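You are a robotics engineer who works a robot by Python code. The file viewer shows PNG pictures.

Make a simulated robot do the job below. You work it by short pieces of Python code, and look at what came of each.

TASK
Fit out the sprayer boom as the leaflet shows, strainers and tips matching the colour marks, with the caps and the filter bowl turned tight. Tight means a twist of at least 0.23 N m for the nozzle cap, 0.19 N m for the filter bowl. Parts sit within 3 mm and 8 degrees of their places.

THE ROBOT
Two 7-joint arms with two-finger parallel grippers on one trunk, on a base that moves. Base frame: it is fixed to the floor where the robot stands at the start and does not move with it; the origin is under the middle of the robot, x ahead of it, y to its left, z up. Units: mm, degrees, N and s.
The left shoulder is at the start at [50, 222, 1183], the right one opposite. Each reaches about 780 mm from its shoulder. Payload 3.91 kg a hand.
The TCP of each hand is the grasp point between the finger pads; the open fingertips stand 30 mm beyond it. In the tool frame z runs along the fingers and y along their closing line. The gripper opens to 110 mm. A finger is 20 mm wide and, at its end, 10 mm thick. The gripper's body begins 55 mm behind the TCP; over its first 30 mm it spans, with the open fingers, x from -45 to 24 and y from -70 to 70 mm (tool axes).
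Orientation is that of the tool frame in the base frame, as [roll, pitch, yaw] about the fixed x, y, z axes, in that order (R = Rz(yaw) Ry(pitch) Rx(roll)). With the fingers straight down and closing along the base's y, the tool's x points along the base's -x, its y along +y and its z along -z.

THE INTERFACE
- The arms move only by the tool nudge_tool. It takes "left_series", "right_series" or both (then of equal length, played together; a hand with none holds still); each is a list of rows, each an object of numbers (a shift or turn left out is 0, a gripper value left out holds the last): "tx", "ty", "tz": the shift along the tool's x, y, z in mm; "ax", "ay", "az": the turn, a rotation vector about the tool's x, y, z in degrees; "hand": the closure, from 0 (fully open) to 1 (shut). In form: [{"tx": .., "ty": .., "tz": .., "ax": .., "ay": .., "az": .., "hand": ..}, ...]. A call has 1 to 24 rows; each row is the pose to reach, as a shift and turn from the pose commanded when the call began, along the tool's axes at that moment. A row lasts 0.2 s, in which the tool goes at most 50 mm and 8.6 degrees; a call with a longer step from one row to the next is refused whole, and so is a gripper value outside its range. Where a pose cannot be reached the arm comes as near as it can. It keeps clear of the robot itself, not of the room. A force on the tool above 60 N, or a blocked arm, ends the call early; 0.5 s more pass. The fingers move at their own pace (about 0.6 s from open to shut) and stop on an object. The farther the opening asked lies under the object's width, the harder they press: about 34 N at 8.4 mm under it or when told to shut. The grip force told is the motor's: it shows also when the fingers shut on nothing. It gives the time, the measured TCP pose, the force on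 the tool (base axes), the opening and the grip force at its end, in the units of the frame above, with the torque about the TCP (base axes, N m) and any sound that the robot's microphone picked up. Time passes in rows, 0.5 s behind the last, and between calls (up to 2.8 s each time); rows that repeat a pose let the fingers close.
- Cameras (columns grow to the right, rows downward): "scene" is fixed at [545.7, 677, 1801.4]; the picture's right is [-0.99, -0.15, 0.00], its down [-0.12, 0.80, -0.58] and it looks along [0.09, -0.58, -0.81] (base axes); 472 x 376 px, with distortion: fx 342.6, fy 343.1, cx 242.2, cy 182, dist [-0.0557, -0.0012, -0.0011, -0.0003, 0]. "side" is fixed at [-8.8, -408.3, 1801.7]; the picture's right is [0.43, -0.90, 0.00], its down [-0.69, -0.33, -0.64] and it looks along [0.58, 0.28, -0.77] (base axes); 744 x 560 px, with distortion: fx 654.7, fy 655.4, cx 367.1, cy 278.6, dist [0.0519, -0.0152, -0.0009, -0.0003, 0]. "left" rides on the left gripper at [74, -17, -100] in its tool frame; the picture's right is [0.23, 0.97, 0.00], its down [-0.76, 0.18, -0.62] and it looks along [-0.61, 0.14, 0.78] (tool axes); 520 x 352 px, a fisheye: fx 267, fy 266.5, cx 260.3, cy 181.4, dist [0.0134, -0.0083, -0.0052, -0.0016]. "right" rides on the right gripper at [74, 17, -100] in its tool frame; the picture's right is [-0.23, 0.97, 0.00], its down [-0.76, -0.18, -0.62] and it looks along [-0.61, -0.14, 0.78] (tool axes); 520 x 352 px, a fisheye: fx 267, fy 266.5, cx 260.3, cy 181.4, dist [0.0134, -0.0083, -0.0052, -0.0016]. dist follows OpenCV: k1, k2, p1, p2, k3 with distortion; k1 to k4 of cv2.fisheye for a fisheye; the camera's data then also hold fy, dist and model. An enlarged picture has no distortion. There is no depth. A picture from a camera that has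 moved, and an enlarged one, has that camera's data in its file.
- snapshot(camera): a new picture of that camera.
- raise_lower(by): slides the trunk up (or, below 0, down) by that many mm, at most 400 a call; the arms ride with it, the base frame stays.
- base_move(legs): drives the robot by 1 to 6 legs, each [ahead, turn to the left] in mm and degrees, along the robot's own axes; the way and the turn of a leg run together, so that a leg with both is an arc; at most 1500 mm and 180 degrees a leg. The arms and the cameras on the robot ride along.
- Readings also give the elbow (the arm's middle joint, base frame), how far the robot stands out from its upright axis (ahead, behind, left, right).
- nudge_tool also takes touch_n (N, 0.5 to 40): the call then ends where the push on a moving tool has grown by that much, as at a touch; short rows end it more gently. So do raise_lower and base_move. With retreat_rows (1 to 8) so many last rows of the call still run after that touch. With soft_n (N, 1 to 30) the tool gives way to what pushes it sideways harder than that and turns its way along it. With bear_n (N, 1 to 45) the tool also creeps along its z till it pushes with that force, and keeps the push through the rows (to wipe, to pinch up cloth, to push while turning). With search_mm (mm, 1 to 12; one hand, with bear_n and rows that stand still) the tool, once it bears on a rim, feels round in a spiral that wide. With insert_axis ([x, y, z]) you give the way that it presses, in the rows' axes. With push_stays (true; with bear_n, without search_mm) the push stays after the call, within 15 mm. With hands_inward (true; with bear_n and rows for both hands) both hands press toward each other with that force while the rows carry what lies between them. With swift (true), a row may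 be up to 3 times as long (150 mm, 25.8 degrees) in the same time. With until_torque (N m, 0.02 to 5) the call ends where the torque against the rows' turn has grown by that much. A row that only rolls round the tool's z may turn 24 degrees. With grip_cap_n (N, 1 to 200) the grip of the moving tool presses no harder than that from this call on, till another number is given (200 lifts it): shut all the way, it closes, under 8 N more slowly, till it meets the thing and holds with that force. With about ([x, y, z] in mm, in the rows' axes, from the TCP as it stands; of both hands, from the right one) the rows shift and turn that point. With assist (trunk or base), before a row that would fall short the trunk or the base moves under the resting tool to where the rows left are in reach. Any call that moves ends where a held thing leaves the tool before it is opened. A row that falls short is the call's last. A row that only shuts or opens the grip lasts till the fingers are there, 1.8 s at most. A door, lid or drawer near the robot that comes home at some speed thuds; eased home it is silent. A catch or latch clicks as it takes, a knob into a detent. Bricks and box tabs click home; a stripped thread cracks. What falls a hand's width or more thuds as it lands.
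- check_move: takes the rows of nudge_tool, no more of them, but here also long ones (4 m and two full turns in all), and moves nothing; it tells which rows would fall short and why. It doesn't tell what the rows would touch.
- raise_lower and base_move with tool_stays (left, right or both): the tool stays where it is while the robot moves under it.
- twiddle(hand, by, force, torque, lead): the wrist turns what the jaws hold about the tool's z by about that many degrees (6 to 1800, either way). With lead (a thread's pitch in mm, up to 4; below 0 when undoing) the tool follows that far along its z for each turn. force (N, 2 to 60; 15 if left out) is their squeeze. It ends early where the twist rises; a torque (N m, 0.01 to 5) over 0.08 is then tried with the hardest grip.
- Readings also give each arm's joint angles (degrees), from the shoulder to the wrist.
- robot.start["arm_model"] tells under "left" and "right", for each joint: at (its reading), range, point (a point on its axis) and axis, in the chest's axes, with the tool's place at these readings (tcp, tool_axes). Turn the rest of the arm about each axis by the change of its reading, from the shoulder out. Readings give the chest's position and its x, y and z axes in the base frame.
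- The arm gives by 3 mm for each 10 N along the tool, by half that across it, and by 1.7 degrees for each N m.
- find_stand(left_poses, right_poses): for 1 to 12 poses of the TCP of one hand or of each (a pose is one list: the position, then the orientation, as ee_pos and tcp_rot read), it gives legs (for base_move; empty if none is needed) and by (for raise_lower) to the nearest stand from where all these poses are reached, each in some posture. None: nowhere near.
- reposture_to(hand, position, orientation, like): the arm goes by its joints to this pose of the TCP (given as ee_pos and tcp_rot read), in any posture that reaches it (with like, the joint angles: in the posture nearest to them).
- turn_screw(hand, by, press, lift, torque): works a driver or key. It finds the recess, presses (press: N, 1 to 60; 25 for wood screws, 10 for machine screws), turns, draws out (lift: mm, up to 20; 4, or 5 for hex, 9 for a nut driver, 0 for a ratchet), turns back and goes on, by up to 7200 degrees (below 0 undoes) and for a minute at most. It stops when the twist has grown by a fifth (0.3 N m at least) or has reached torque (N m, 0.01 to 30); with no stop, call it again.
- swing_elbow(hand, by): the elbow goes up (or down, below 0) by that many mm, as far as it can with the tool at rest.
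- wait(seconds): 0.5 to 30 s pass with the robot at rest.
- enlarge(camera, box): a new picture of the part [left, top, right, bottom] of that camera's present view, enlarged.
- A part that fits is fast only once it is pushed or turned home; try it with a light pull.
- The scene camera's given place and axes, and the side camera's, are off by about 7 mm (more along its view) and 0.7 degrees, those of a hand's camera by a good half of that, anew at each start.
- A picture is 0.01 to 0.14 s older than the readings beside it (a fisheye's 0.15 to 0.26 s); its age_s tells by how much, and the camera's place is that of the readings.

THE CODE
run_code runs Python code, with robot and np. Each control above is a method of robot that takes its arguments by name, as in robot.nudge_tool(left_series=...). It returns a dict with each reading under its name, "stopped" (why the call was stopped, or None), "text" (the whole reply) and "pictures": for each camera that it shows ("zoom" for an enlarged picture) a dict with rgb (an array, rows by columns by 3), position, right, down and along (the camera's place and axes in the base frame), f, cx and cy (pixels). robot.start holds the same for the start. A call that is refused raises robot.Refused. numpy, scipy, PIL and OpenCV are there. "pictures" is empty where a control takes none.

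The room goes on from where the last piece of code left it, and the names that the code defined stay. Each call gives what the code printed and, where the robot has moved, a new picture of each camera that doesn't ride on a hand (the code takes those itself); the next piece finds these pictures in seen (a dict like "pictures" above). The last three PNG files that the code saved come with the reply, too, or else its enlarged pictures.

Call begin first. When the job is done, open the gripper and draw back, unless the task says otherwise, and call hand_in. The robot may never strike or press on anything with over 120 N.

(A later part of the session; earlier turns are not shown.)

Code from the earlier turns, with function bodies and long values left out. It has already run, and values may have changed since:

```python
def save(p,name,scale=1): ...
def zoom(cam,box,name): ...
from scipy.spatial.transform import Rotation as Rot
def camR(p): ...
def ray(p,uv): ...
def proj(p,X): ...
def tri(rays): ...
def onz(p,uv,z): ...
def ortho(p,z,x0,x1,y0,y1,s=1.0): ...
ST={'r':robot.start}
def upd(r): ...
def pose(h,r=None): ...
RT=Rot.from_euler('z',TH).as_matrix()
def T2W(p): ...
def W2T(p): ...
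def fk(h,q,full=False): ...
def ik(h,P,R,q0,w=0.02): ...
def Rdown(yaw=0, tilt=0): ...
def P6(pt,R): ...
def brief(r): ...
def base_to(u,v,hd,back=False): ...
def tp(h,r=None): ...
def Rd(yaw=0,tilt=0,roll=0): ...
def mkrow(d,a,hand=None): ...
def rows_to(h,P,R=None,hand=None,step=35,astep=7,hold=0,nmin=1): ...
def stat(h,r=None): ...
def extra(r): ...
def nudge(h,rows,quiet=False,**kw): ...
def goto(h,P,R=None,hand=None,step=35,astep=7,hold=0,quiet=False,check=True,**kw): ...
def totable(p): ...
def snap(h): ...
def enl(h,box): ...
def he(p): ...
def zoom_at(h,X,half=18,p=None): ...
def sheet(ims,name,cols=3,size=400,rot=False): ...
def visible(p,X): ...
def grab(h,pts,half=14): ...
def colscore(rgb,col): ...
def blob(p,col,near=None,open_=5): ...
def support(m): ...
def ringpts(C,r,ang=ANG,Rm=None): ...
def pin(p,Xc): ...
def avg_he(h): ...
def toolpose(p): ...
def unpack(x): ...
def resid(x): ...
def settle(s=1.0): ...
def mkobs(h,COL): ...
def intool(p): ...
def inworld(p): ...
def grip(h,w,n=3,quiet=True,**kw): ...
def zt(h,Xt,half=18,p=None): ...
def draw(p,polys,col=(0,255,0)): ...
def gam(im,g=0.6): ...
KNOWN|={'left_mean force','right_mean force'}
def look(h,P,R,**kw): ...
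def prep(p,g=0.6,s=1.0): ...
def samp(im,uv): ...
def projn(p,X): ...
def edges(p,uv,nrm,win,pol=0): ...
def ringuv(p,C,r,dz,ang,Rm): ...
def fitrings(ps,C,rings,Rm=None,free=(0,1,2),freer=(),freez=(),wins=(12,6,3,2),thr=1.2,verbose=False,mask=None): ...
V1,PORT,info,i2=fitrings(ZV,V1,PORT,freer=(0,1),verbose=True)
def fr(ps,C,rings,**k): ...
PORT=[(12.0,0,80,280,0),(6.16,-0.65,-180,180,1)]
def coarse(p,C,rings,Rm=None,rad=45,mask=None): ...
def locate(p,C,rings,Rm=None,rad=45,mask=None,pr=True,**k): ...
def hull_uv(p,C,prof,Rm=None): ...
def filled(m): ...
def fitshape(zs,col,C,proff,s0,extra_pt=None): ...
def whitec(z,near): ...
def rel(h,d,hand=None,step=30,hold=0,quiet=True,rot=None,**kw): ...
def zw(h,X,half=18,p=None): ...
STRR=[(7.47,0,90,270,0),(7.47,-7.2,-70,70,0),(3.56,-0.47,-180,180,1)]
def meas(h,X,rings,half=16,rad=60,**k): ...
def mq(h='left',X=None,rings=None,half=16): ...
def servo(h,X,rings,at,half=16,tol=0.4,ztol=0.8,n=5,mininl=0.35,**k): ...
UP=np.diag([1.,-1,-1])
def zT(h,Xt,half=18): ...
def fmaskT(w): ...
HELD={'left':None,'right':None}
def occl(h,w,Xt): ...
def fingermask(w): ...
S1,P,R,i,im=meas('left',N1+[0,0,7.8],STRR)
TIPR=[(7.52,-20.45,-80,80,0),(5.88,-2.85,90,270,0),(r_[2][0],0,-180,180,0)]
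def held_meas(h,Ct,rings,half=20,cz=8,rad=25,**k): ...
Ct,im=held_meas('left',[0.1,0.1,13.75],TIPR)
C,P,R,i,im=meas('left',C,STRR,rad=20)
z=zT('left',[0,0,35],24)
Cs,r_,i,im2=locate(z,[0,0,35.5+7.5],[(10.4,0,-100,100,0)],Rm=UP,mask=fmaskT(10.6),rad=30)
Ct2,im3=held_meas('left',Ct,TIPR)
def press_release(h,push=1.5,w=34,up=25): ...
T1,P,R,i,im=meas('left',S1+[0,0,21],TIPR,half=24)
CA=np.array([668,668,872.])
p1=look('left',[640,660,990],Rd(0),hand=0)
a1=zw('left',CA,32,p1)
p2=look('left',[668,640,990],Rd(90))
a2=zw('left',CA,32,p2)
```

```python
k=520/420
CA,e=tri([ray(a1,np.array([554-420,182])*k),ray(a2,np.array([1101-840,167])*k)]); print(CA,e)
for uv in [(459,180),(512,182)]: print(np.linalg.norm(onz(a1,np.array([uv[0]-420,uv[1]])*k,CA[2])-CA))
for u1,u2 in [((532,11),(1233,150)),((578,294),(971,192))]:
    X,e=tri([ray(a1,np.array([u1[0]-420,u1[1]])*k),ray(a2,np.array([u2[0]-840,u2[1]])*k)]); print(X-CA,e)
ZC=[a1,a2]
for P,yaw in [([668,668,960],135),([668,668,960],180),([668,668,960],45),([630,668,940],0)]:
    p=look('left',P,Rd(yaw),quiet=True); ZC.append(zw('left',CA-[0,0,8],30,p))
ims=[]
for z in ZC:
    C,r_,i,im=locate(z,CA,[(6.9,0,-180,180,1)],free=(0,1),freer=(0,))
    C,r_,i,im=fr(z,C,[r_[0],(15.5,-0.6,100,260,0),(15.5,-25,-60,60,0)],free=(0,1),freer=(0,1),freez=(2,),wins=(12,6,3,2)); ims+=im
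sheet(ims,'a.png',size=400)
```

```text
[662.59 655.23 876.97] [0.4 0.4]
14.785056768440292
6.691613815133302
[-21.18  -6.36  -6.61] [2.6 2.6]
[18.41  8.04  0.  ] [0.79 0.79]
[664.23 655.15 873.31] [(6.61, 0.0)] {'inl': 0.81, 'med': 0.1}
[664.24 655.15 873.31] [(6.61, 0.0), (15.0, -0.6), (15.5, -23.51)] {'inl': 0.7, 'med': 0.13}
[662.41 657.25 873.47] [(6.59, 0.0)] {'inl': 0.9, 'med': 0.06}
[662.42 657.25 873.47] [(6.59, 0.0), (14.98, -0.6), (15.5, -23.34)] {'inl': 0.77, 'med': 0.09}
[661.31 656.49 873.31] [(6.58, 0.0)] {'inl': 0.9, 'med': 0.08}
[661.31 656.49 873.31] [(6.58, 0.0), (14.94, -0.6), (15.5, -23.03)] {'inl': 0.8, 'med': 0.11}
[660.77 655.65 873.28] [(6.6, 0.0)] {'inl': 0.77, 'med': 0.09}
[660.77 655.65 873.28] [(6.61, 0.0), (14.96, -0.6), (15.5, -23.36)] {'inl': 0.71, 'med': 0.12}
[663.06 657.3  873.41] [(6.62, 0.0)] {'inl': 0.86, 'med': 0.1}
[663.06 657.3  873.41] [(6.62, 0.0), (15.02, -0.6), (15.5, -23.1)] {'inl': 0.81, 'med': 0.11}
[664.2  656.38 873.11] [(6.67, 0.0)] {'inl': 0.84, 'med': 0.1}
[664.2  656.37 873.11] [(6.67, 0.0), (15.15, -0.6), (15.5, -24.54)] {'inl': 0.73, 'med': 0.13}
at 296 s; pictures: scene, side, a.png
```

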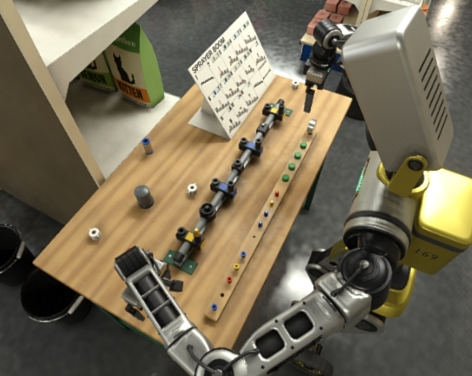

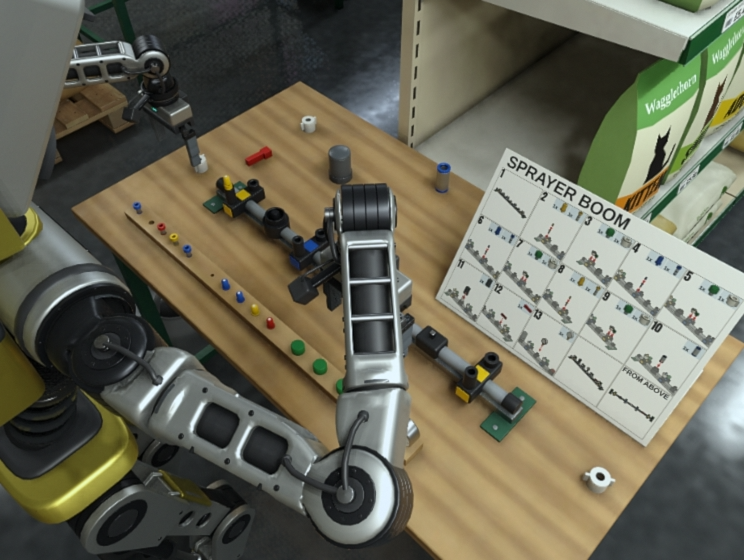

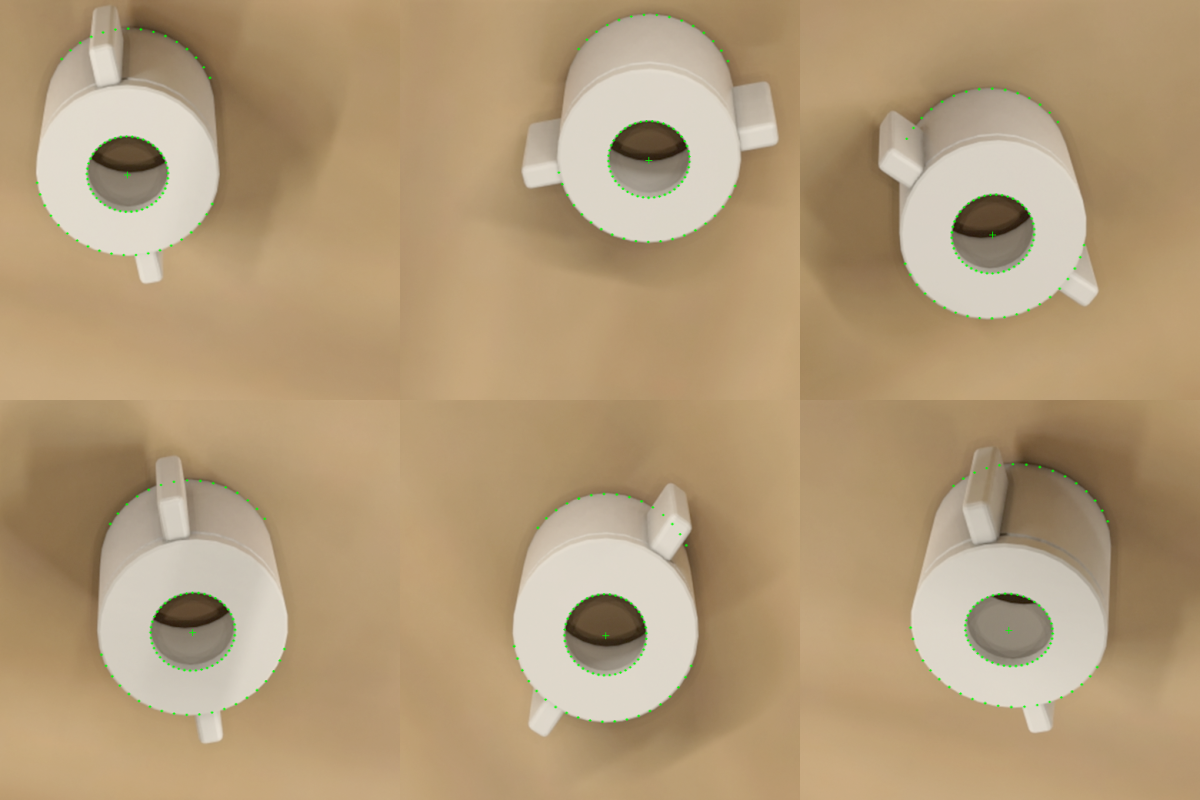

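```python
def multi(zs,C0,rings,freer=(),freez=(),rad=45):
    Cs=[];rs=[]
    for z in zs:
        C,r_,i,im=locate(z,C0,rings,pr=False,freer=freer,freez=freez,rad=rad); Cs.append(C); rs.append(r_)
    X,e=tri([(z['position'],(C-z['position'])/np.linalg.norm(C-z['position'])) for z,C in zip(zs,Cs)])
    sc=np.array([np.linalg.norm(X-z['position'])/np.linalg.norm(C-z['position']) for z,C in zip(zs,Cs)])
    out=[(round(float(np.mean([r[j][0]*s for r,s in zip(rs,sc)])),2),round(float(np.median([r[j][1]*s for r,s in zip(rs,sc)])),2))+tuple(rings[j][2:]) for j in range(len(rings))]
    print(X,e,'scale',np.round(sc*100,1),out); return X,out
CA,CAPR=multi(ZC,[662.5,655.5,876.9],[(6.47,0,-180,180,1),(14.7,-0.6,100,260,0)],freer=(1,),freez=(1,))
for z in ZC[1:3]: fr(z,CA,CAPR+[(CAPR[1][0],-26,-60,60,0)],freez=(2,))
p=look('left',[615,560,1030],Rd(0),quiet=True)
p=look('left',[615,475,1020],Rd(90),quiet=True)
T1,P,R,i,im=meas('left',S1+[0,0,21],TIPR,half=24)
sheet([im],'a.png',size=400)
```

```text
[662.46 655.95 876.36] [1.08 0.23 0.1  0.31 0.42 0.53] scale [100.7 100.5 100.  100.3 100.6 101.2] [(6.51, 0.0, -180, 180, 1), (14.66, -0.34, 100, 260, 0)]
[662.7  655.97 876.41] [(6.51, 0.0), (14.66, -0.34), (14.66, -24.97)] {'inl': 0.79, 'med': 0.08}
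[662.18 656.16 875.42] [(6.51, 0.0), (14.66, -0.34), (14.66, -25.0)] {'inl': 0.82, 'med': 0.07}
  meas [614.49 473.69 970.24] tool [-1.39  0.66 50.  ] {'inl': 0.51, 'med': 0.16}
at 302 s; pictures: scene, side, a.png
```

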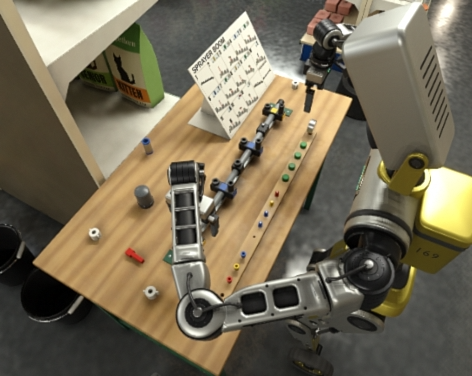

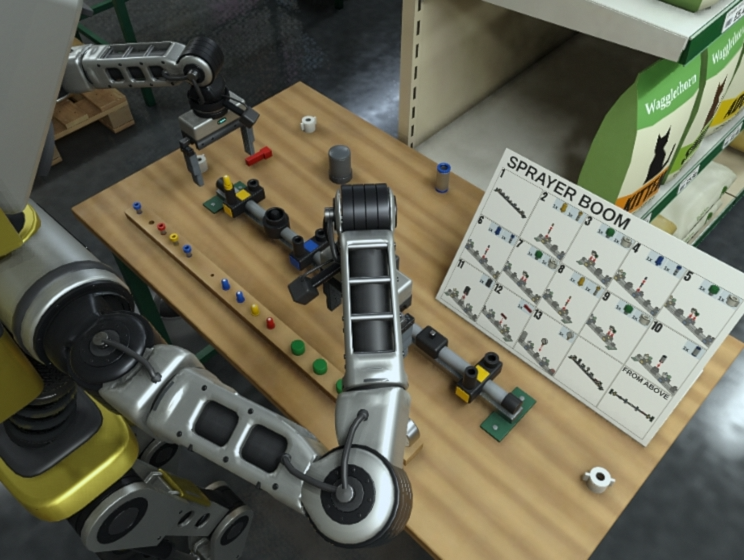

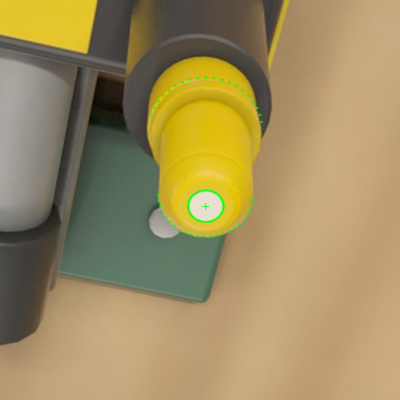

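```python
CAPR=[(6.51,0,-180,180,1),(14.66,-0.34,90,270,0),(14.66,-25,-65,65,0)]
def wing_angle(z,C):
    im=np.asarray(z['rgb']).astype(np.float32); a=np.radians(np.arange(0,360,1.)); sc=np.zeros(360)
    for r in (16.5,18,19.5):
        v=samp(im,projn(z,ringpts(np.array(C)+[0,0,-3],r,a))); s=v.sum(1)
        sc+=(v[:,2]/s>0.26)*s
    sc=sc[:180]*sc[180:]; k=np.ones(13); ss=np.convolve(np.r_[sc[-6:],sc,sc[:6]],k,'valid')
    return int(ss.argmax())
print([wing_angle(z,locate(z,CA,CAPR,pr=False)[0]) for z in ZC])
goto('left',[640,600,1020],Rd(45),quiet=True)
goto('left',CA+[0,0,60],Rd(22),hand=1-60/110,hold=1); settle()
C,im,d=servo('left',CA,CAPR,[0,0,45],half=30,n=2)
z=zw('left',C,30); print(wing_angle(z,C))
sheet([im],'a.png',size=450)
```

```text
[23, 24, 23, 23, 23, 24]
left P=[665.71 656.49 936.4 ] yaw=21.7 tilt=-0.2 roll=0.2 F=[-0.44  0.7   0.3 ] T=[-0.02  0.03 -0.02] w=75.9 g=0.0 q=[74, 52, -78, 75, -99, 86, -137] stop=None
  meas [662.49 654.99 876.2 ] tool [ 3.1  -0.96 60.71] {'inl': 0.83, 'med': 0.11}
  meas [662.3  655.75 875.48] tool [-0.11 -0.38 43.89] {'inl': 0.74, 'med': 0.11}
  left over [ 0.18 -0.28  1.11]
24
at 308 s; pictures: scene, side, a.png
```

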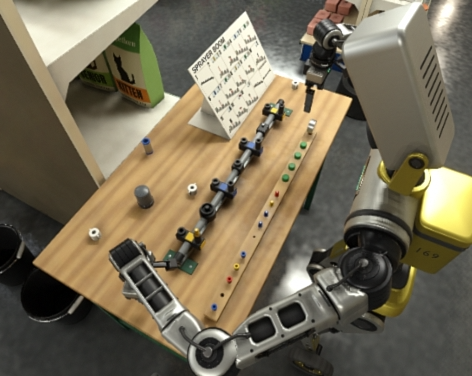

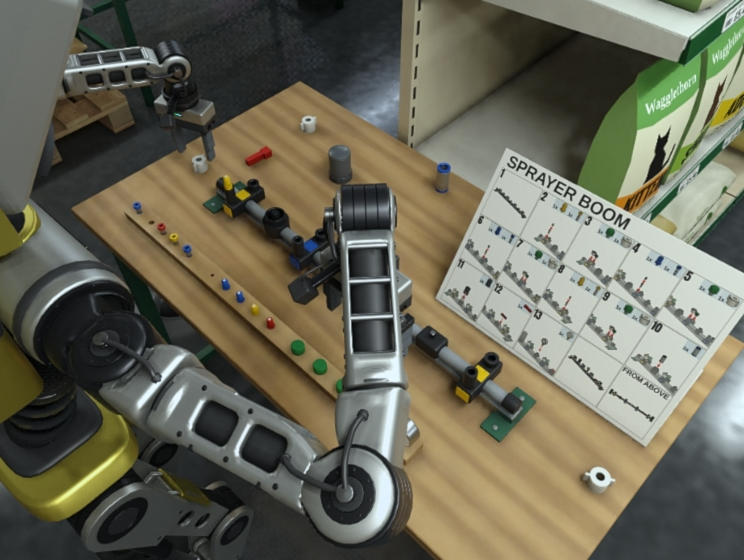

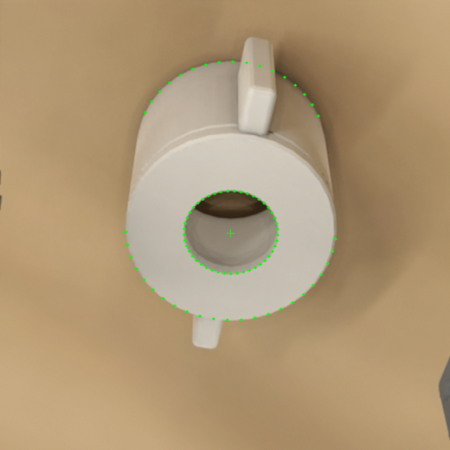

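```python
rel('left',d*[0.5,0.5,1]+[0,0,-34],step=5,hold=1,touch_n=5,rot=[0,0,2],quiet=False); settle()
C,im,d=servo('left',C,CAPR,[0,0,11],half=30,tol=0.35,ztol=1.0,n=7,rad=30)
grip('left',0,n=10,grip_cap_n=30,quiet=False)
rel('left',[0,0,15],step=4,quiet=False); rel('left',[0,0,40]); settle()
Ct,im2=held_meas('left',[0,0,11],CAPR,half=30)
sheet([im,im2],'a.png',size=450)
```

```text
left P=[659.73 655.14 884.7 ] yaw=24.1 tilt=-0.3 roll=0.2 F=[ 0.6   0.73 -0.1 ] T=[ 0.02 -0.02  0.01] w=60.6 g=0.0 q=[68, 51, -80, 73, -101, 80, -135] stop=None
  meas [661.32 655.99 875.61] tool [-1.2  -0.44  9.52] {'inl': 0.74, 'med': 0.16}
  meas [661.58 655.07 876.53] tool [ 0.41  0.86 11.04] {'inl': 0.73, 'med': 0.15}
  meas [662.68 655.29 876.08] tool [ 0.37 -0.22 10.97] {'inl': 0.7, 'med': 0.15}
  meas [662.73 655.22 876.  ] tool [ 0.35 -0.19 11.09] {'inl': 0.69, 'med': 0.14}
  meas [662.09 655.12 876.  ] tool [ 0.29  0.2  11.09] {'inl': 0.71, 'med': 0.16}
  left over [-0.25  0.04 -0.09]
left P=[661.06 655.58 887.5 ] yaw=24.1 tilt=-0.2 roll=0.2 F=[ 0.47  0.47 -0.6 ] T=[ 0.   -0.01  0.01] w=29.0 g=28.9 q=[69, 50, -80, 73, -101, 80, -135] stop=None
left P=[662.8  654.79 902.3 ] yaw=24.2 tilt=-0.2 roll=0.2 F=[-0.19  0.25  1.1 ] T=[-0.    0.01  0.  ] w=29.0 g=28.9 q=[70, 51, -79, 74, -101, 82, -135] stop=None
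  held [ 0.43 -0.08 10.69] {'inl': 0.49, 'med': 0.15}
at 323 s; pictures: scene, side, a.png
```

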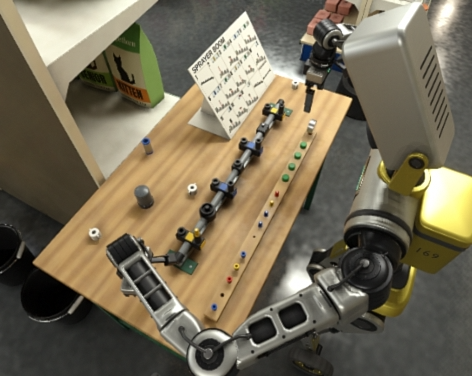

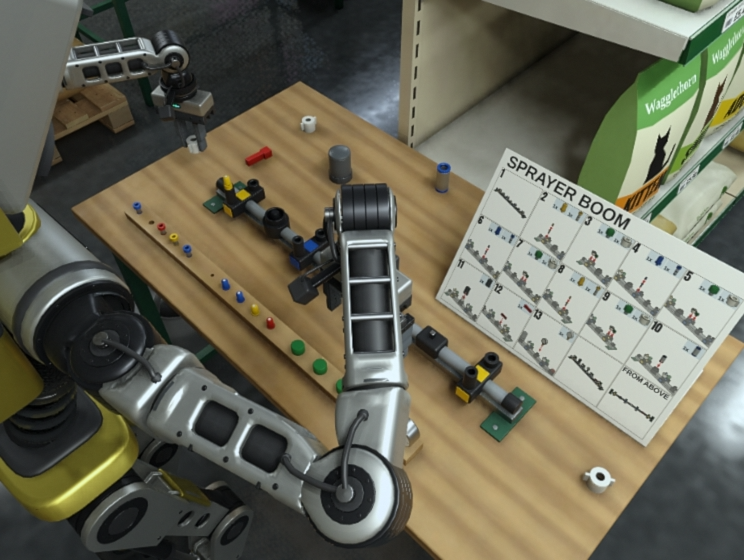

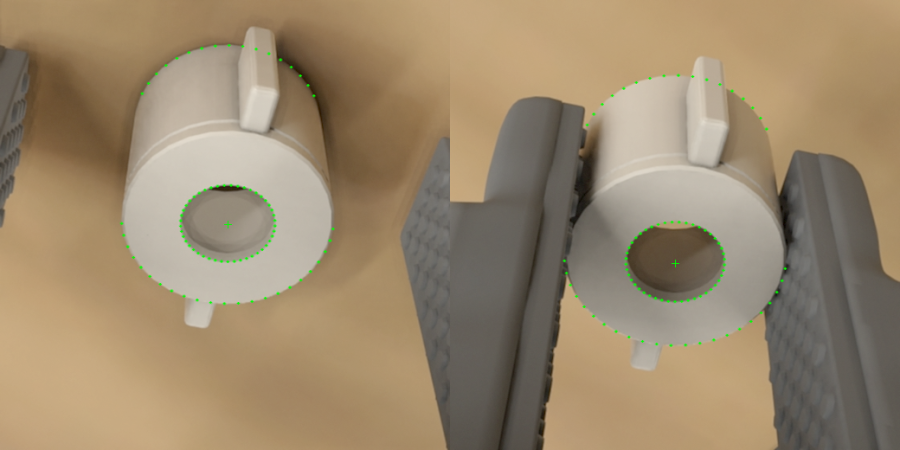

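```python
def spin(h,dyaw,step=20,quiet=True,hold=0,**kw):
    # dyaw>0: anticlockwise seen from above (tool down)
    r=None
    while abs(dyaw)>1e-6:
        part=float(np.clip(dyaw,-170,170)); n=int(np.ceil(abs(part)/step)); n=min(n,24-hold)
        r=nudge(h,[dict(az=-part*k/n) for k in list(range(1,n+1))+[n]*hold],quiet=quiet,**kw); dyaw-=part
        if r['stopped']: break
    return r
def yawof(h):
    P,R=tp(h); return Rot.from_matrix(R@np.diag([-1.,1,-1])).as_euler('xyz',degrees=True)[2]
def q7(h): return ST['r'][h+'_joint angles'][6]
HELD['left']=(Ct[0],Ct[1],[(14.7,Ct[2],Ct[2]+25.3)])
goto('left',[660,655,1060],Rd(24),quiet=True)
N1=np.array([615.0,474.9,939.5])
goto('left',N1+[0,0,125],Rd(60))
spin('left',160-q7('left'),quiet=False)
y=yawof('left'); goto('left',N1+[0,0,125],Rd(y),hold=1); settle()
STACK=[(2.16,0,-180,180,0),(5.88,-2.85,100,260,0),(7.47,-28.2,-75,75,0),(10.4,-28.6,-110,110,0)]
T1,P,R,i,im=meas('left',N1+[0,0,28.6],STACK,half=26)
Vc,P,R,i,im2=meas('left',V1,PORT,half=20); print(Vc-T1)
sheet([im,im2,snap('left')],'a.png',size=400)
```

```text
left P=[ 613.74  475.64 1065.  ] yaw=59.6 tilt=0.3 roll=-0.4 F=[-0.22 -1.23 -0.9 ] T=[-0.03  0.    0.  ] w=29.0 g=29.1 q=[88, 40, -76, 98, -90, 102, -64] stop=None
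left P=[ 609.91  474.16 1068.5 ] yaw=-130.5 tilt=-0.2 roll=0.1 F=[ 0.54 -0.98 -0.9 ] T=[-0.03 -0.02 -0.01] w=29.0 g=29.0 q=[88, 40, -75, 98, -90, 103, 106] stop=None
left P=[ 610.1   474.54 1067.9 ] yaw=-76.6 tilt=0.4 roll=0.3 F=[-0.06  0.82 -0.2 ] T=[0.01 0.01 0.01] w=29.0 g=29.4 q=[87, 40, -75, 99, -90, 103, 160] stop=None
left P=[ 614.5   474.63 1065.  ] yaw=-76.7 tilt=-0.3 roll=0.1 F=[-0.73 -0.66  0.7 ] T=[ 0.04 -0.02 -0.02] w=29.0 g=28.7 q=[87, 40, -75, 97, -91, 103, 160] stop=None
  meas [612.94 474.02 967.83] tool [-1.23 -1.28 97.1 ] {'inl': 0.46, 'med': 0.23}
  meas [670.49 473.67 913.46] tool [-15.08  54.42 151.62] {'inl': 0.87, 'med': 0.09}
[ 57.54  -0.35 -54.36]
at 331 s; pictures: scene, side, a.png
```

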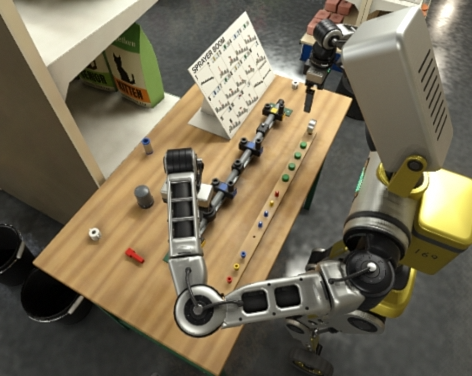

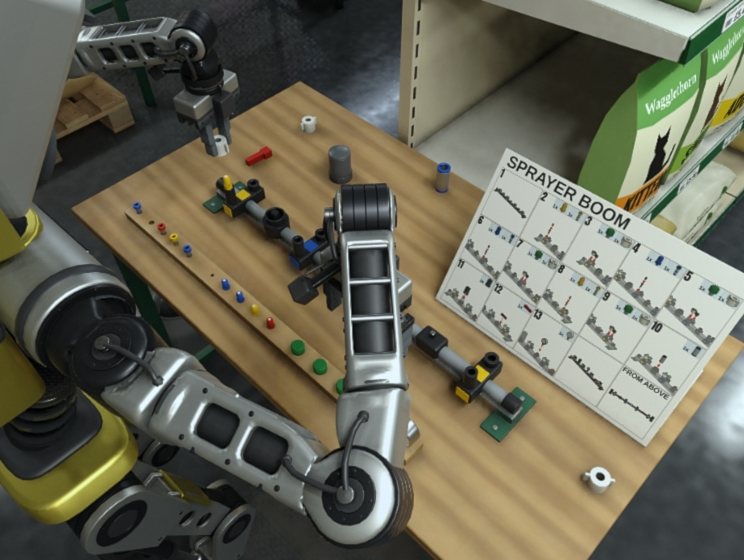

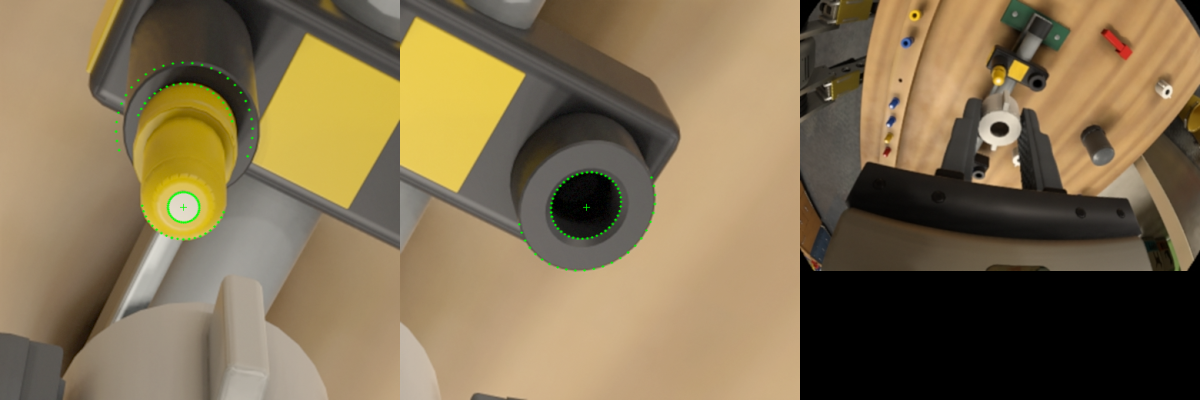

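```python
def servo(h,X,rings,at,half=16,tol=0.4,ztol=0.8,n=5,mininl=0.35,off=(0,0,0),**k):
    for it in range(n):
        C,P,R,i,im=meas(h,X,rings,half,**k); X=C
        if i['inl']<mininl: sheet([im],'a.png',size=520); raise RuntimeError('bad fit')
        at=np.array(at,float); a=R@np.array([at[0],at[1],30.]) - np.array([0,0,at[2]-30])
        d=C+np.array(off)-P-a
        if np.linalg.norm(d[:2])<tol and abs(d[2])<ztol or it==n-1: break
        rel(h,d*(1 if np.linalg.norm(d)>1.5 else 0.7),hold=1,step=10); settle()
    print('  left over',d); return C,im,d
P2N=np.array([-55.9,0.1,25.2])
# neck top at tool z=70: cap bottom (36) is 5 mm over the tip's top
C,im,d=servo('left',Vc,PORT,[Ct[0],Ct[1],70],half=20,off=P2N+[-0.7,0,0],tol=0.6,n=4)
r=rel('left',d*[0.5,0.5,0]+[0,0,-22],step=2,touch_n=3,quiet=False); settle()
C,im2,d=servo('left',C,PORT,[Ct[0],Ct[1],48],half=20,off=P2N+[-0.7,0,0],tol=0.5,n=3,ztol=1.5)
z=zT('left',[0,0,30],32)
sheet([im,im2,z],'a.png',size=400)
```

```text
meas [670.44 473.7  913.59] tool [-15.04  54.38 151.49] {'inl': 0.87, 'med': 0.07}
  meas [670.66 473.93 913.97] tool [-12.    53.22  93.44] {'inl': 0.94, 'med': 0.06}
  meas [670.71 474.7  914.36] tool [-13.08  55.27  94.83] {'inl': 0.94, 'med': 0.07}
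  left over [0.55 0.02 0.51]
left P=[614.81 473.68 988.4 ] yaw=-76.7 tilt=-0.3 roll=0.2 F=[0.16 0.47 1.2 ] T=[-0.   -0.02 -0.03] w=29.0 g=28.6 q=[80, 40, -80, 98, -97, 95, 159] stop=None
  meas [671.02 474.65 914.4 ] tool [-12.83  55.23  74.31] {'inl': 0.92, 'med': 0.08}
  left over [ 0.39  0.17 -0.97]
at 339 s; pictures: scene, side, a.png
```

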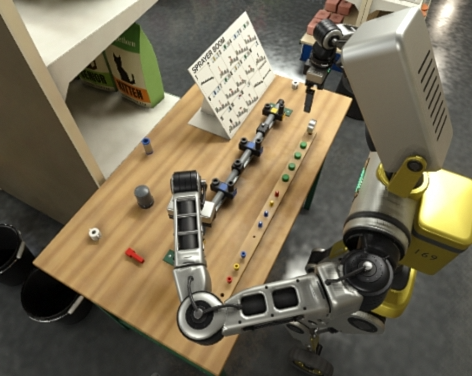

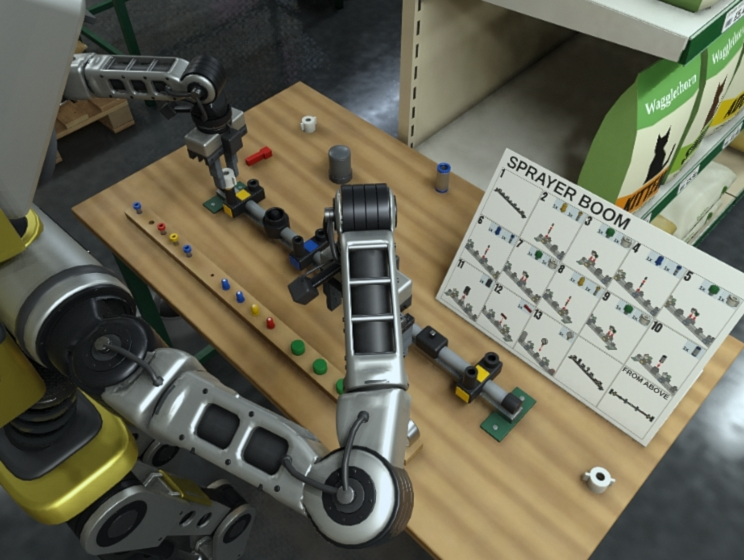

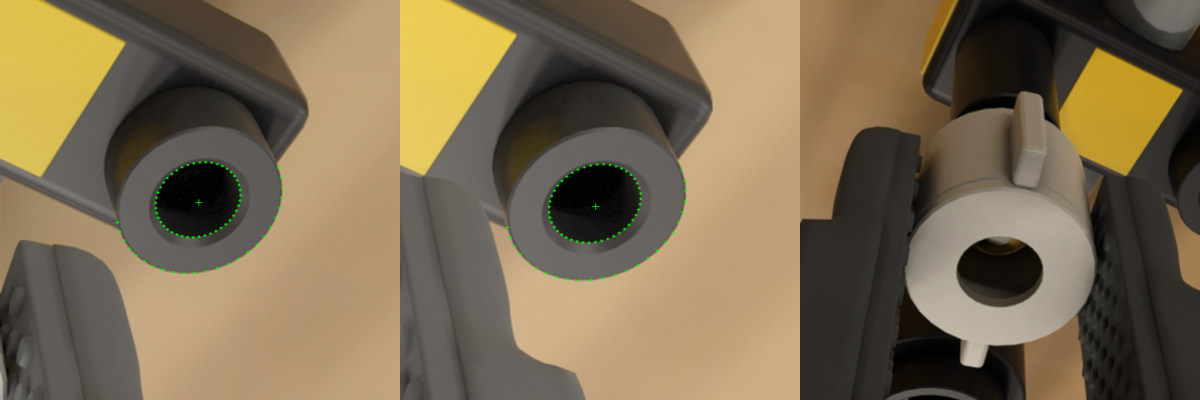

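```python
r=rel('left',[0.4,0.1,-10],step=1,touch_n=3,quiet=False); settle()
C,P,R,i,im=meas('left',C,PORT,half=20); d=C+P2N-P-R@np.array([Ct[0],Ct[1],39]); print(d)
z1=zT('left',[0,0,25],32)
if not r['stopped']:
    r=rel('left',d*[0.8,0.8,0]+[0,0,-1],hold=1)
    r=rel('left',[0,0,-18],step=1,touch_n=4,quiet=False); settle(); stat('left')
    C,P,R,i,im=meas('left',C,PORT,half=20); print(R.T@(C+P2N-P))
z2=zT('left',[0,0,25],32)
sheet([z1,z2,im],'a.png',size=400)
```

```text
left P=[614.15 474.73 978.8 ] yaw=-76.7 tilt=-0.3 roll=0.2 F=[ 0.13 -0.38  1.  ] T=[-0.02  0.    0.  ] w=29.0 g=29.1 q=[79, 41, -81, 98, -98, 94, 159] stop=None
  meas [671.02 474.55 914.65] tool [-14.01  55.62  63.87] {'inl': 0.82, 'med': 0.07}
[ 1.71 -0.99  0.5 ]
left P=[615.64 473.74 976.7 ] yaw=-76.7 tilt=-0.4 roll=0.3 F=[0.06 0.13 0.2 ] T=[ 0.06 -0.01  0.01] w=29.0 g=29.2 q=[79, 40, -81, 98, -98, 94, 159] stop=stopped in row 5 (left hand): the force on the tool changed by as much as was asked; the commanded pose now lies on the row's line, as far along as the tool got
  extra: {'stopped in row 5 (left hand)': "the force on the tool changed by as much as was asked; the commanded pose now lies on the row's line, as far along as the tool got"}
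left P=[616.14 473.49 976.9 ] yaw=-76.7 tilt=-0.5 roll=-0.1 F=[-1.11  1.42  0.4 ] T=[ 0.07  0.03 -0.01] w=29.0 g=28.8 q=[79, 40, -81, 98, -98, 94, 159] stop=None
  meas [671.6  474.62 914.2 ] tool [-12.72  54.75  62.16] {'inl': 0.82, 'med': 0.06}
[ 0.46  0.34 37.15]
at 346 s; pictures: scene, side, a.png
```

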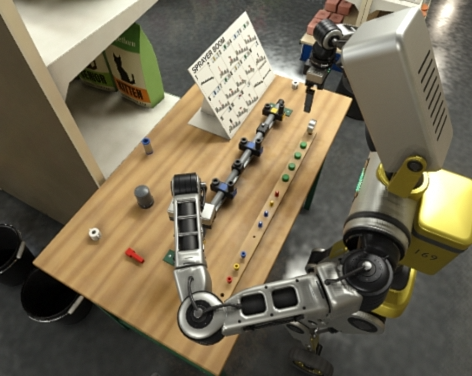

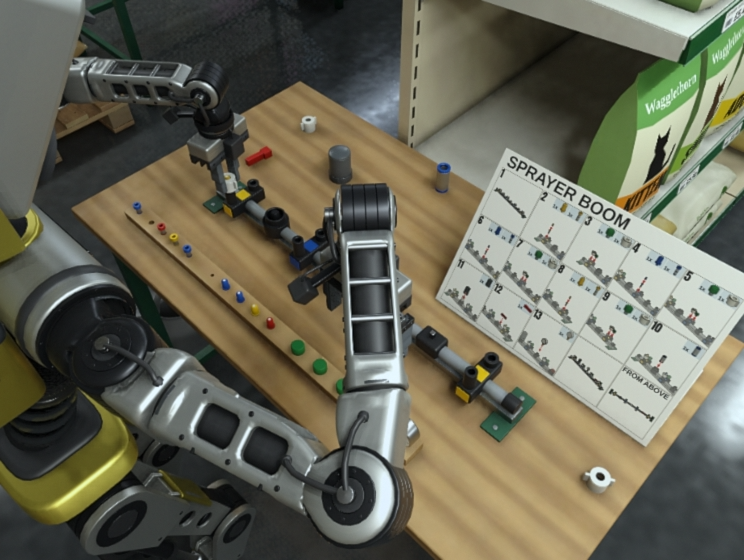

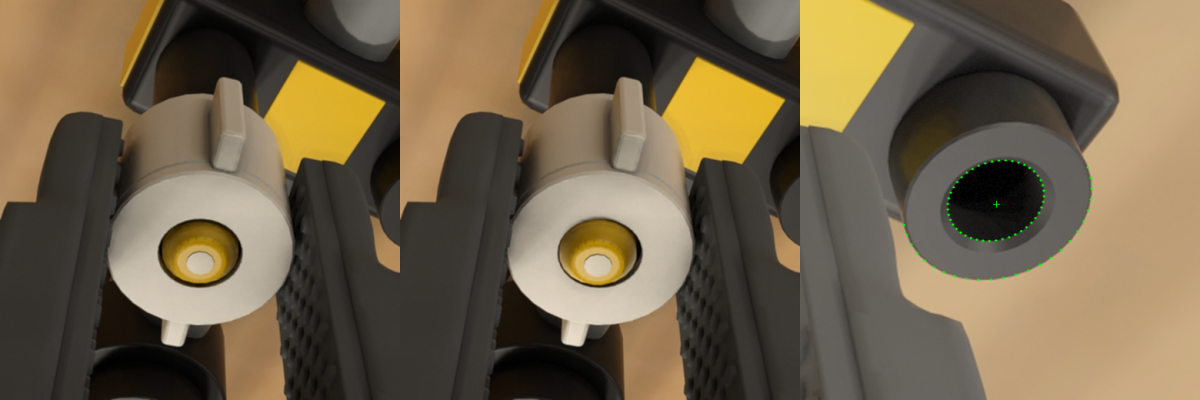

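```python
r=settle(2.0); print(RT.T@np.array(r['left_mean force']) if 'left_mean force' in r else r['text'])
z=zT('left',[0,0,11],12)
Ch,r_,i,im=locate(z,Ct,[(6.51,0,-180,180,1)],Rm=UP,free=(0,1),rad=20)
ps=totable(robot.snapshot(camera='side')['pictures']['side']); pc=totable(robot.snapshot(camera='scene')['pictures']['scene'])
zs=zoom_at('side',N1+[0,0,10],50,ps); zc=zoom_at('scene',N1+[0,0,10],50,pc)
sheet([gam(z['rgb']),gam(zs['rgb']),gam(zc['rgb'])],'a.png',size=450)
```

```text
[-0.42  1.78  1.09]
[ 0.47 -0.1  10.78] [(6.51, 0.0)] {'inl': 0.5, 'med': 0.12}
at 348 s; pictures: scene, side, a.png
```

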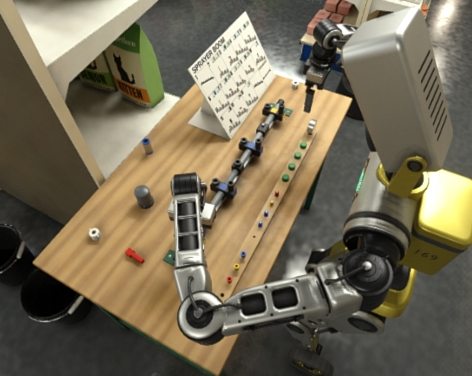

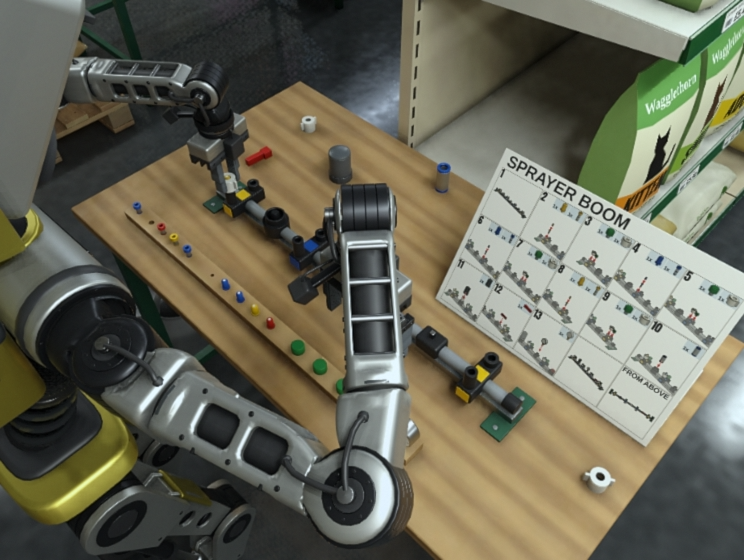

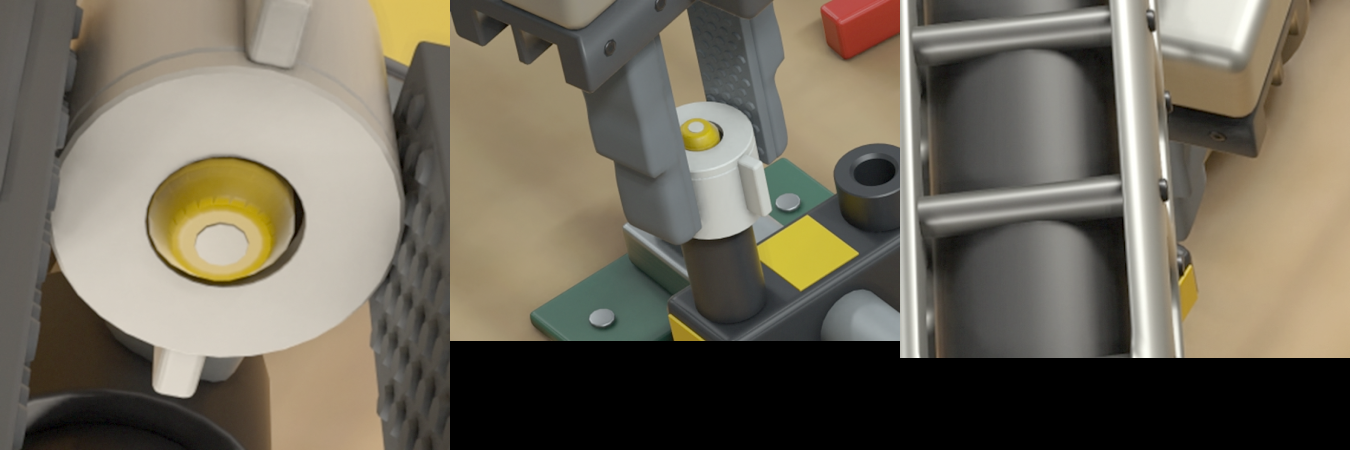

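```python
rel('left',[0,0.5,0],hold=1)
r=nudge('left',[dict(tz=0)]*4,bear_n=8,search_mm=2); print(r['text'][:600]); r=settle(); stat('left')
C,P,R,i,im=meas('left',C,PORT,half=20); print(R.T@(C+P2N-P))
z2=zT('left',[0,0,20],32)
sheet([z2],'a.png',size=400)
```

```text
left P=[614.37 475.64 967.4 ] yaw=-76.7 tilt=-0.4 roll=-0.1 F=[-0.66  0.41 -0.3 ] T=[-0.02  0.03  0.  ] w=29.0 g=29.0 q=[78, 40, -81, 98, -99, 93, 159] stop=stopped in row 4 (left hand): it sank and bears again, or is held from two sides; the commanded pose is now the measured one
  extra: {'the left tool went since the first touch': [0.1, 1.2, -8.7], 'stopped in row 4 (left hand)': 'it sank and bears again, or is held from two sides; the commanded pose is now the measured one'}
time: 350.6
left_ee_pos: [733.1, 257.4, 967.4]
left_tcp_rot: [-179.9, -0.4, 84.9]
left_wrist_force: [-0.5, 0.6, -0.3]
left_mean force: [0.22, 2.33, 4.37]
left_torque: [-0.01, 0.04, 0.0]
left_gripper_width: 29.0
left_finger_force: 29.0
left_joint angles: [78.3, 40.5, -81.3, 97.8, -98.7, 92.6, 158.6]
left_elbow: [634.5, 527.4, 1148.5]
right_ee_pos: [446.6, -180.9, 1118.5]
right_tcp_rot: [179.8, 0.1, 161.7]
right_wrist_force: [-0.1, 0.0, 0.9]
right_mean force: [-0.21, 0.07, -0.05]
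right_torque: [0.0, 0.02, -0.01]
right_gripper_width: 110.0
right_finger_force: 0.0
right_joint angles: [100.3, 81.1,
left P=[614.37 475.64 967.4 ] yaw=-76.7 tilt=-0.4 roll=-0.1 F=[0.44 0.57 0.2 ] T=[0.   0.   0.03] w=29.0 g=28.6 q=[78, 40, -81, 98, -99, 93, 159] stop=None
  meas [671.04 474.64 914.61] tool [-14.18  54.78  52.57] {'inl': 0.61, 'med': 0.09}
[-1.05  0.38 27.5 ]
at 352 s; pictures: scene, side, a.png
```

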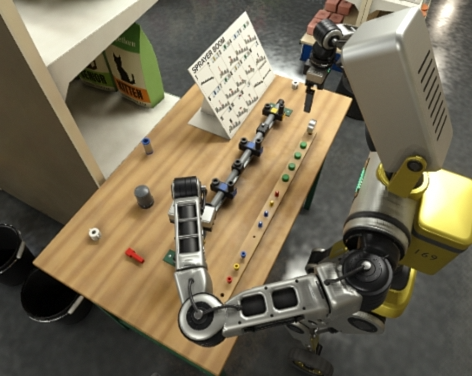

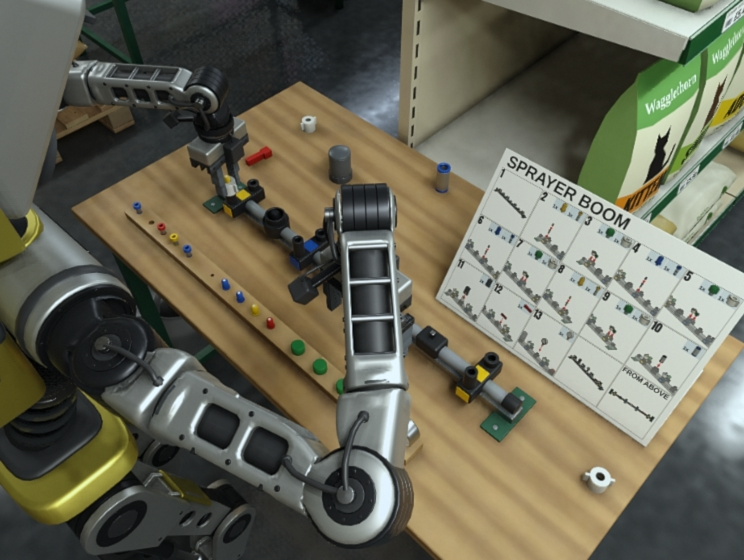

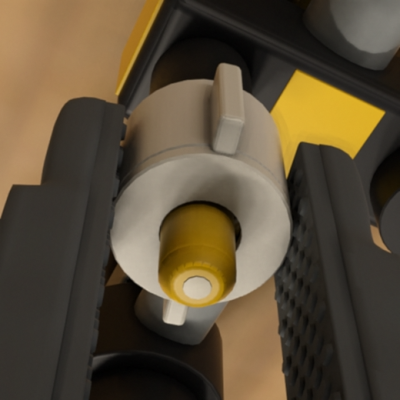

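```python
def tz(h,n=1):
    return ST['r'][h+'_torque'][2]
def turn(h,deg,step=4,**kw):
    n=int(min(24,np.ceil(abs(deg)/step)))
    y0=q7(h); r=upd(robot.nudge_tool(**{h+'_series':[dict(az=deg*k/n) for k in range(1,n+1)]},**kw))
    P,R=tp(h); print(f"  turned {abs(q7(h)-y0):.1f} q7={q7(h)} P={P} F={RT.T@np.array(r[h+'_wrist_force'])} Tz={r[h+'_torque'][2]} g={r[h+'_finger_force']} w={r[h+'_gripper_width']} stop={(r['stopped'] or '')[:110]}")
    ex={k:v for k,v in r.items() if k not in KNOWN and not k.startswith('stopped')}
    if ex: print('  extra',ex)
    return r
for k in range(6):
    r=turn('left',48,step=4,bear_n=5,until_torque=0.12,grip_cap_n=16)
    if r['stopped']: break
settle(); z2=zT('left',[0,0,15],32)
sheet([z2],'a.png',size=400)
```

```text
turned 47.7 q7=110.9 P=[614.94 475.2  965.9 ] F=[-1.55  2.44  6.1 ] Tz=0.03 g=18.3 w=29.2 stop=
  turned 27.5 q7=83.4 P=[616.36 474.41 965.3 ] F=[ 0.16 -0.16 -0.5 ] Tz=-0.15 g=18.3 w=29.2 stop=stopped in row 8 (left hand): the torque grew by the amount asked; the commanded pose is now the measured one
at 358 s; pictures: scene, side, a.png
```

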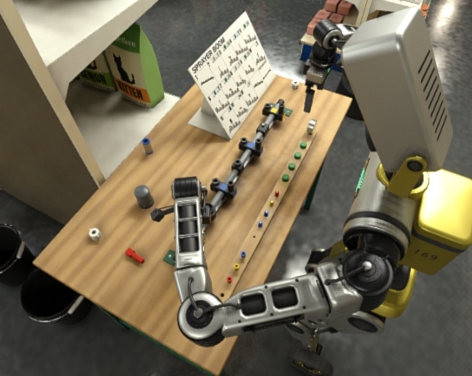

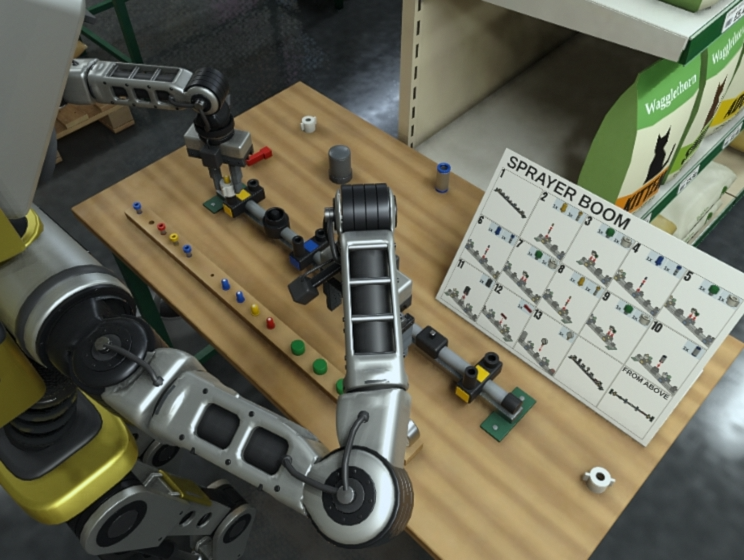

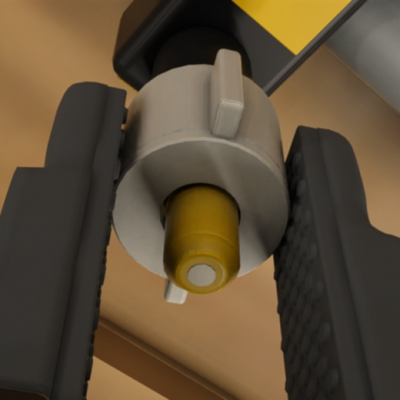

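```python
def tq(h,n=3):
    v=[];F=[]
    for k in range(n):
        r=upd(robot.wait(seconds=0.5)); v.append(r[h+'_torque'][2]); F.append(RT.T@np.array(r[h+'_mean force']))
    return float(np.mean(v)),np.mean(F,0)
print(tq('left'))
for k in range(14):
    r=upd(robot.nudge_tool(left_series=[dict(az=1),dict(az=2),dict(az=2)]))
    t,F=tq('left'); print(k,q7('left'),round(yawof('left'),1),round(t,3),F,tp('left')[0],r['stopped'],[x for x in r if x not in KNOWN])
    if t>0.2: break
z2=zT('left',[0,0,15],32)
sheet([z2],'a.png',size=400)
```

```text
(-0.11333333333333334, array([ 0.4 ,  0.25, -0.01]))
0 81.7 -154.0 0.14 [-0.4  -0.23 -0.18] [616.4  474.31 965.3 ] None []
1 79.6 -156.0 0.17 [-2.54 -1.35 -0.13] [616.49 474.35 965.2 ] None []
2 77.3 -158.1 0.183 [-3.69  0.67  0.44] [616.59 474.38 965.1 ] None []
3 75.7 -159.7 0.23 [-1.9   1.88 -2.23] [616.68 474.41 965.1 ] None []
at 368 s; pictures: scene, side, a.png
```

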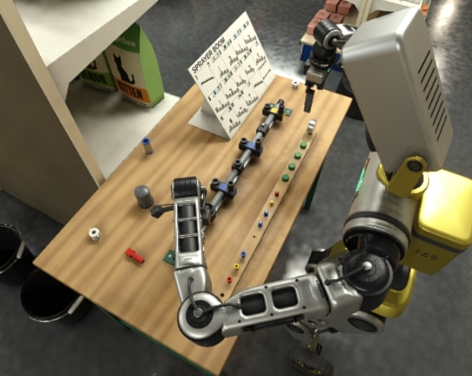

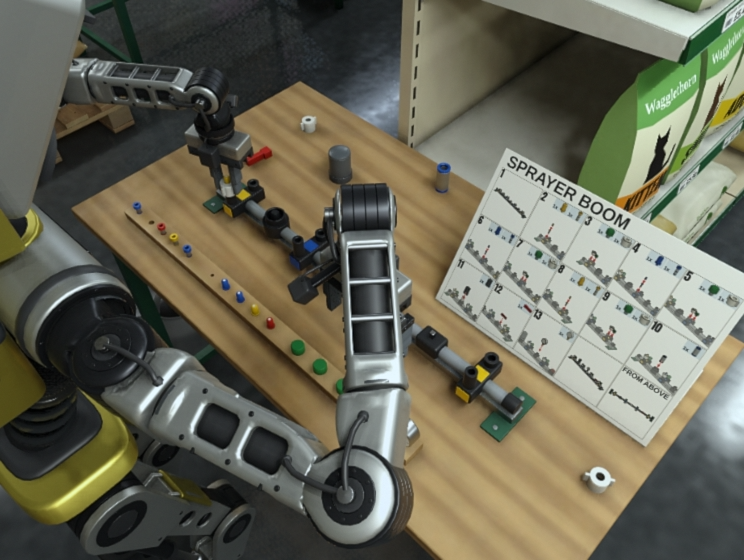

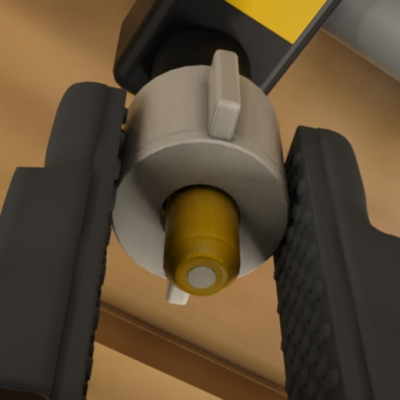

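```python
def tighten(h,target,step=2,nmax=14,cap=28):
    for k in range(nmax):
        r=upd(robot.nudge_tool(**{h+'_series':[dict(az=step/2),dict(az=step),dict(az=step)]},grip_cap_n=cap))
        t,F=tq(h,4); print(k,'q7',q7(h),'yaw',round(yawof(h),1),'T',round(t,3),'F',F,'z',tp(h)[0][2],'g',r[h+'_finger_force'],r['stopped'] or '',{x:r[x] for x in r if x not in KNOWN} or '')
        if t>=target or r['stopped'] or any('sound' in x or 'crack' in x for x in r): break
    return t
t=tighten('left',0.30,step=1.5,nmax=8)
z2=zT('left',[0,0,15],32)
sheet([z2],'a.png',size=400)
```

```text
0 q7 74.0 yaw -161.3 T 0.217 F [-2.79 -0.75 -2.54] z 965.1 g 26.4  
1 q7 72.6 yaw -162.8 T 0.232 F [-0.53 -0.47 -3.  ] z 965.1 g 26.5  
2 q7 70.9 yaw -164.3 T 0.24 F [-0.67 -0.56 -3.03] z 965.1 g 26.9  
3 q7 69.4 yaw -166.1 T 0.152 F [ 0.   -0.4  -0.06] z 965.1 g 27.1  
4 q7 68.3 yaw -167.3 T 0.198 F [2.43 0.51 0.12] z 965.0 g 26.7  
5 q7 66.9 yaw -168.8 T 0.23 F [-0.09 -0.11 -0.03] z 965.0 g 26.2  
6 q7 64.8 yaw -170.6 T 0.21 F [-2.47 -1.62 -0.08] z 964.9 g 26.4  
7 q7 63.1 yaw -172.2 T 0.165 F [-1.2  -2.79  1.36] z 964.8 g 26.7
at 390 s; pictures: scene, side, a.png
```

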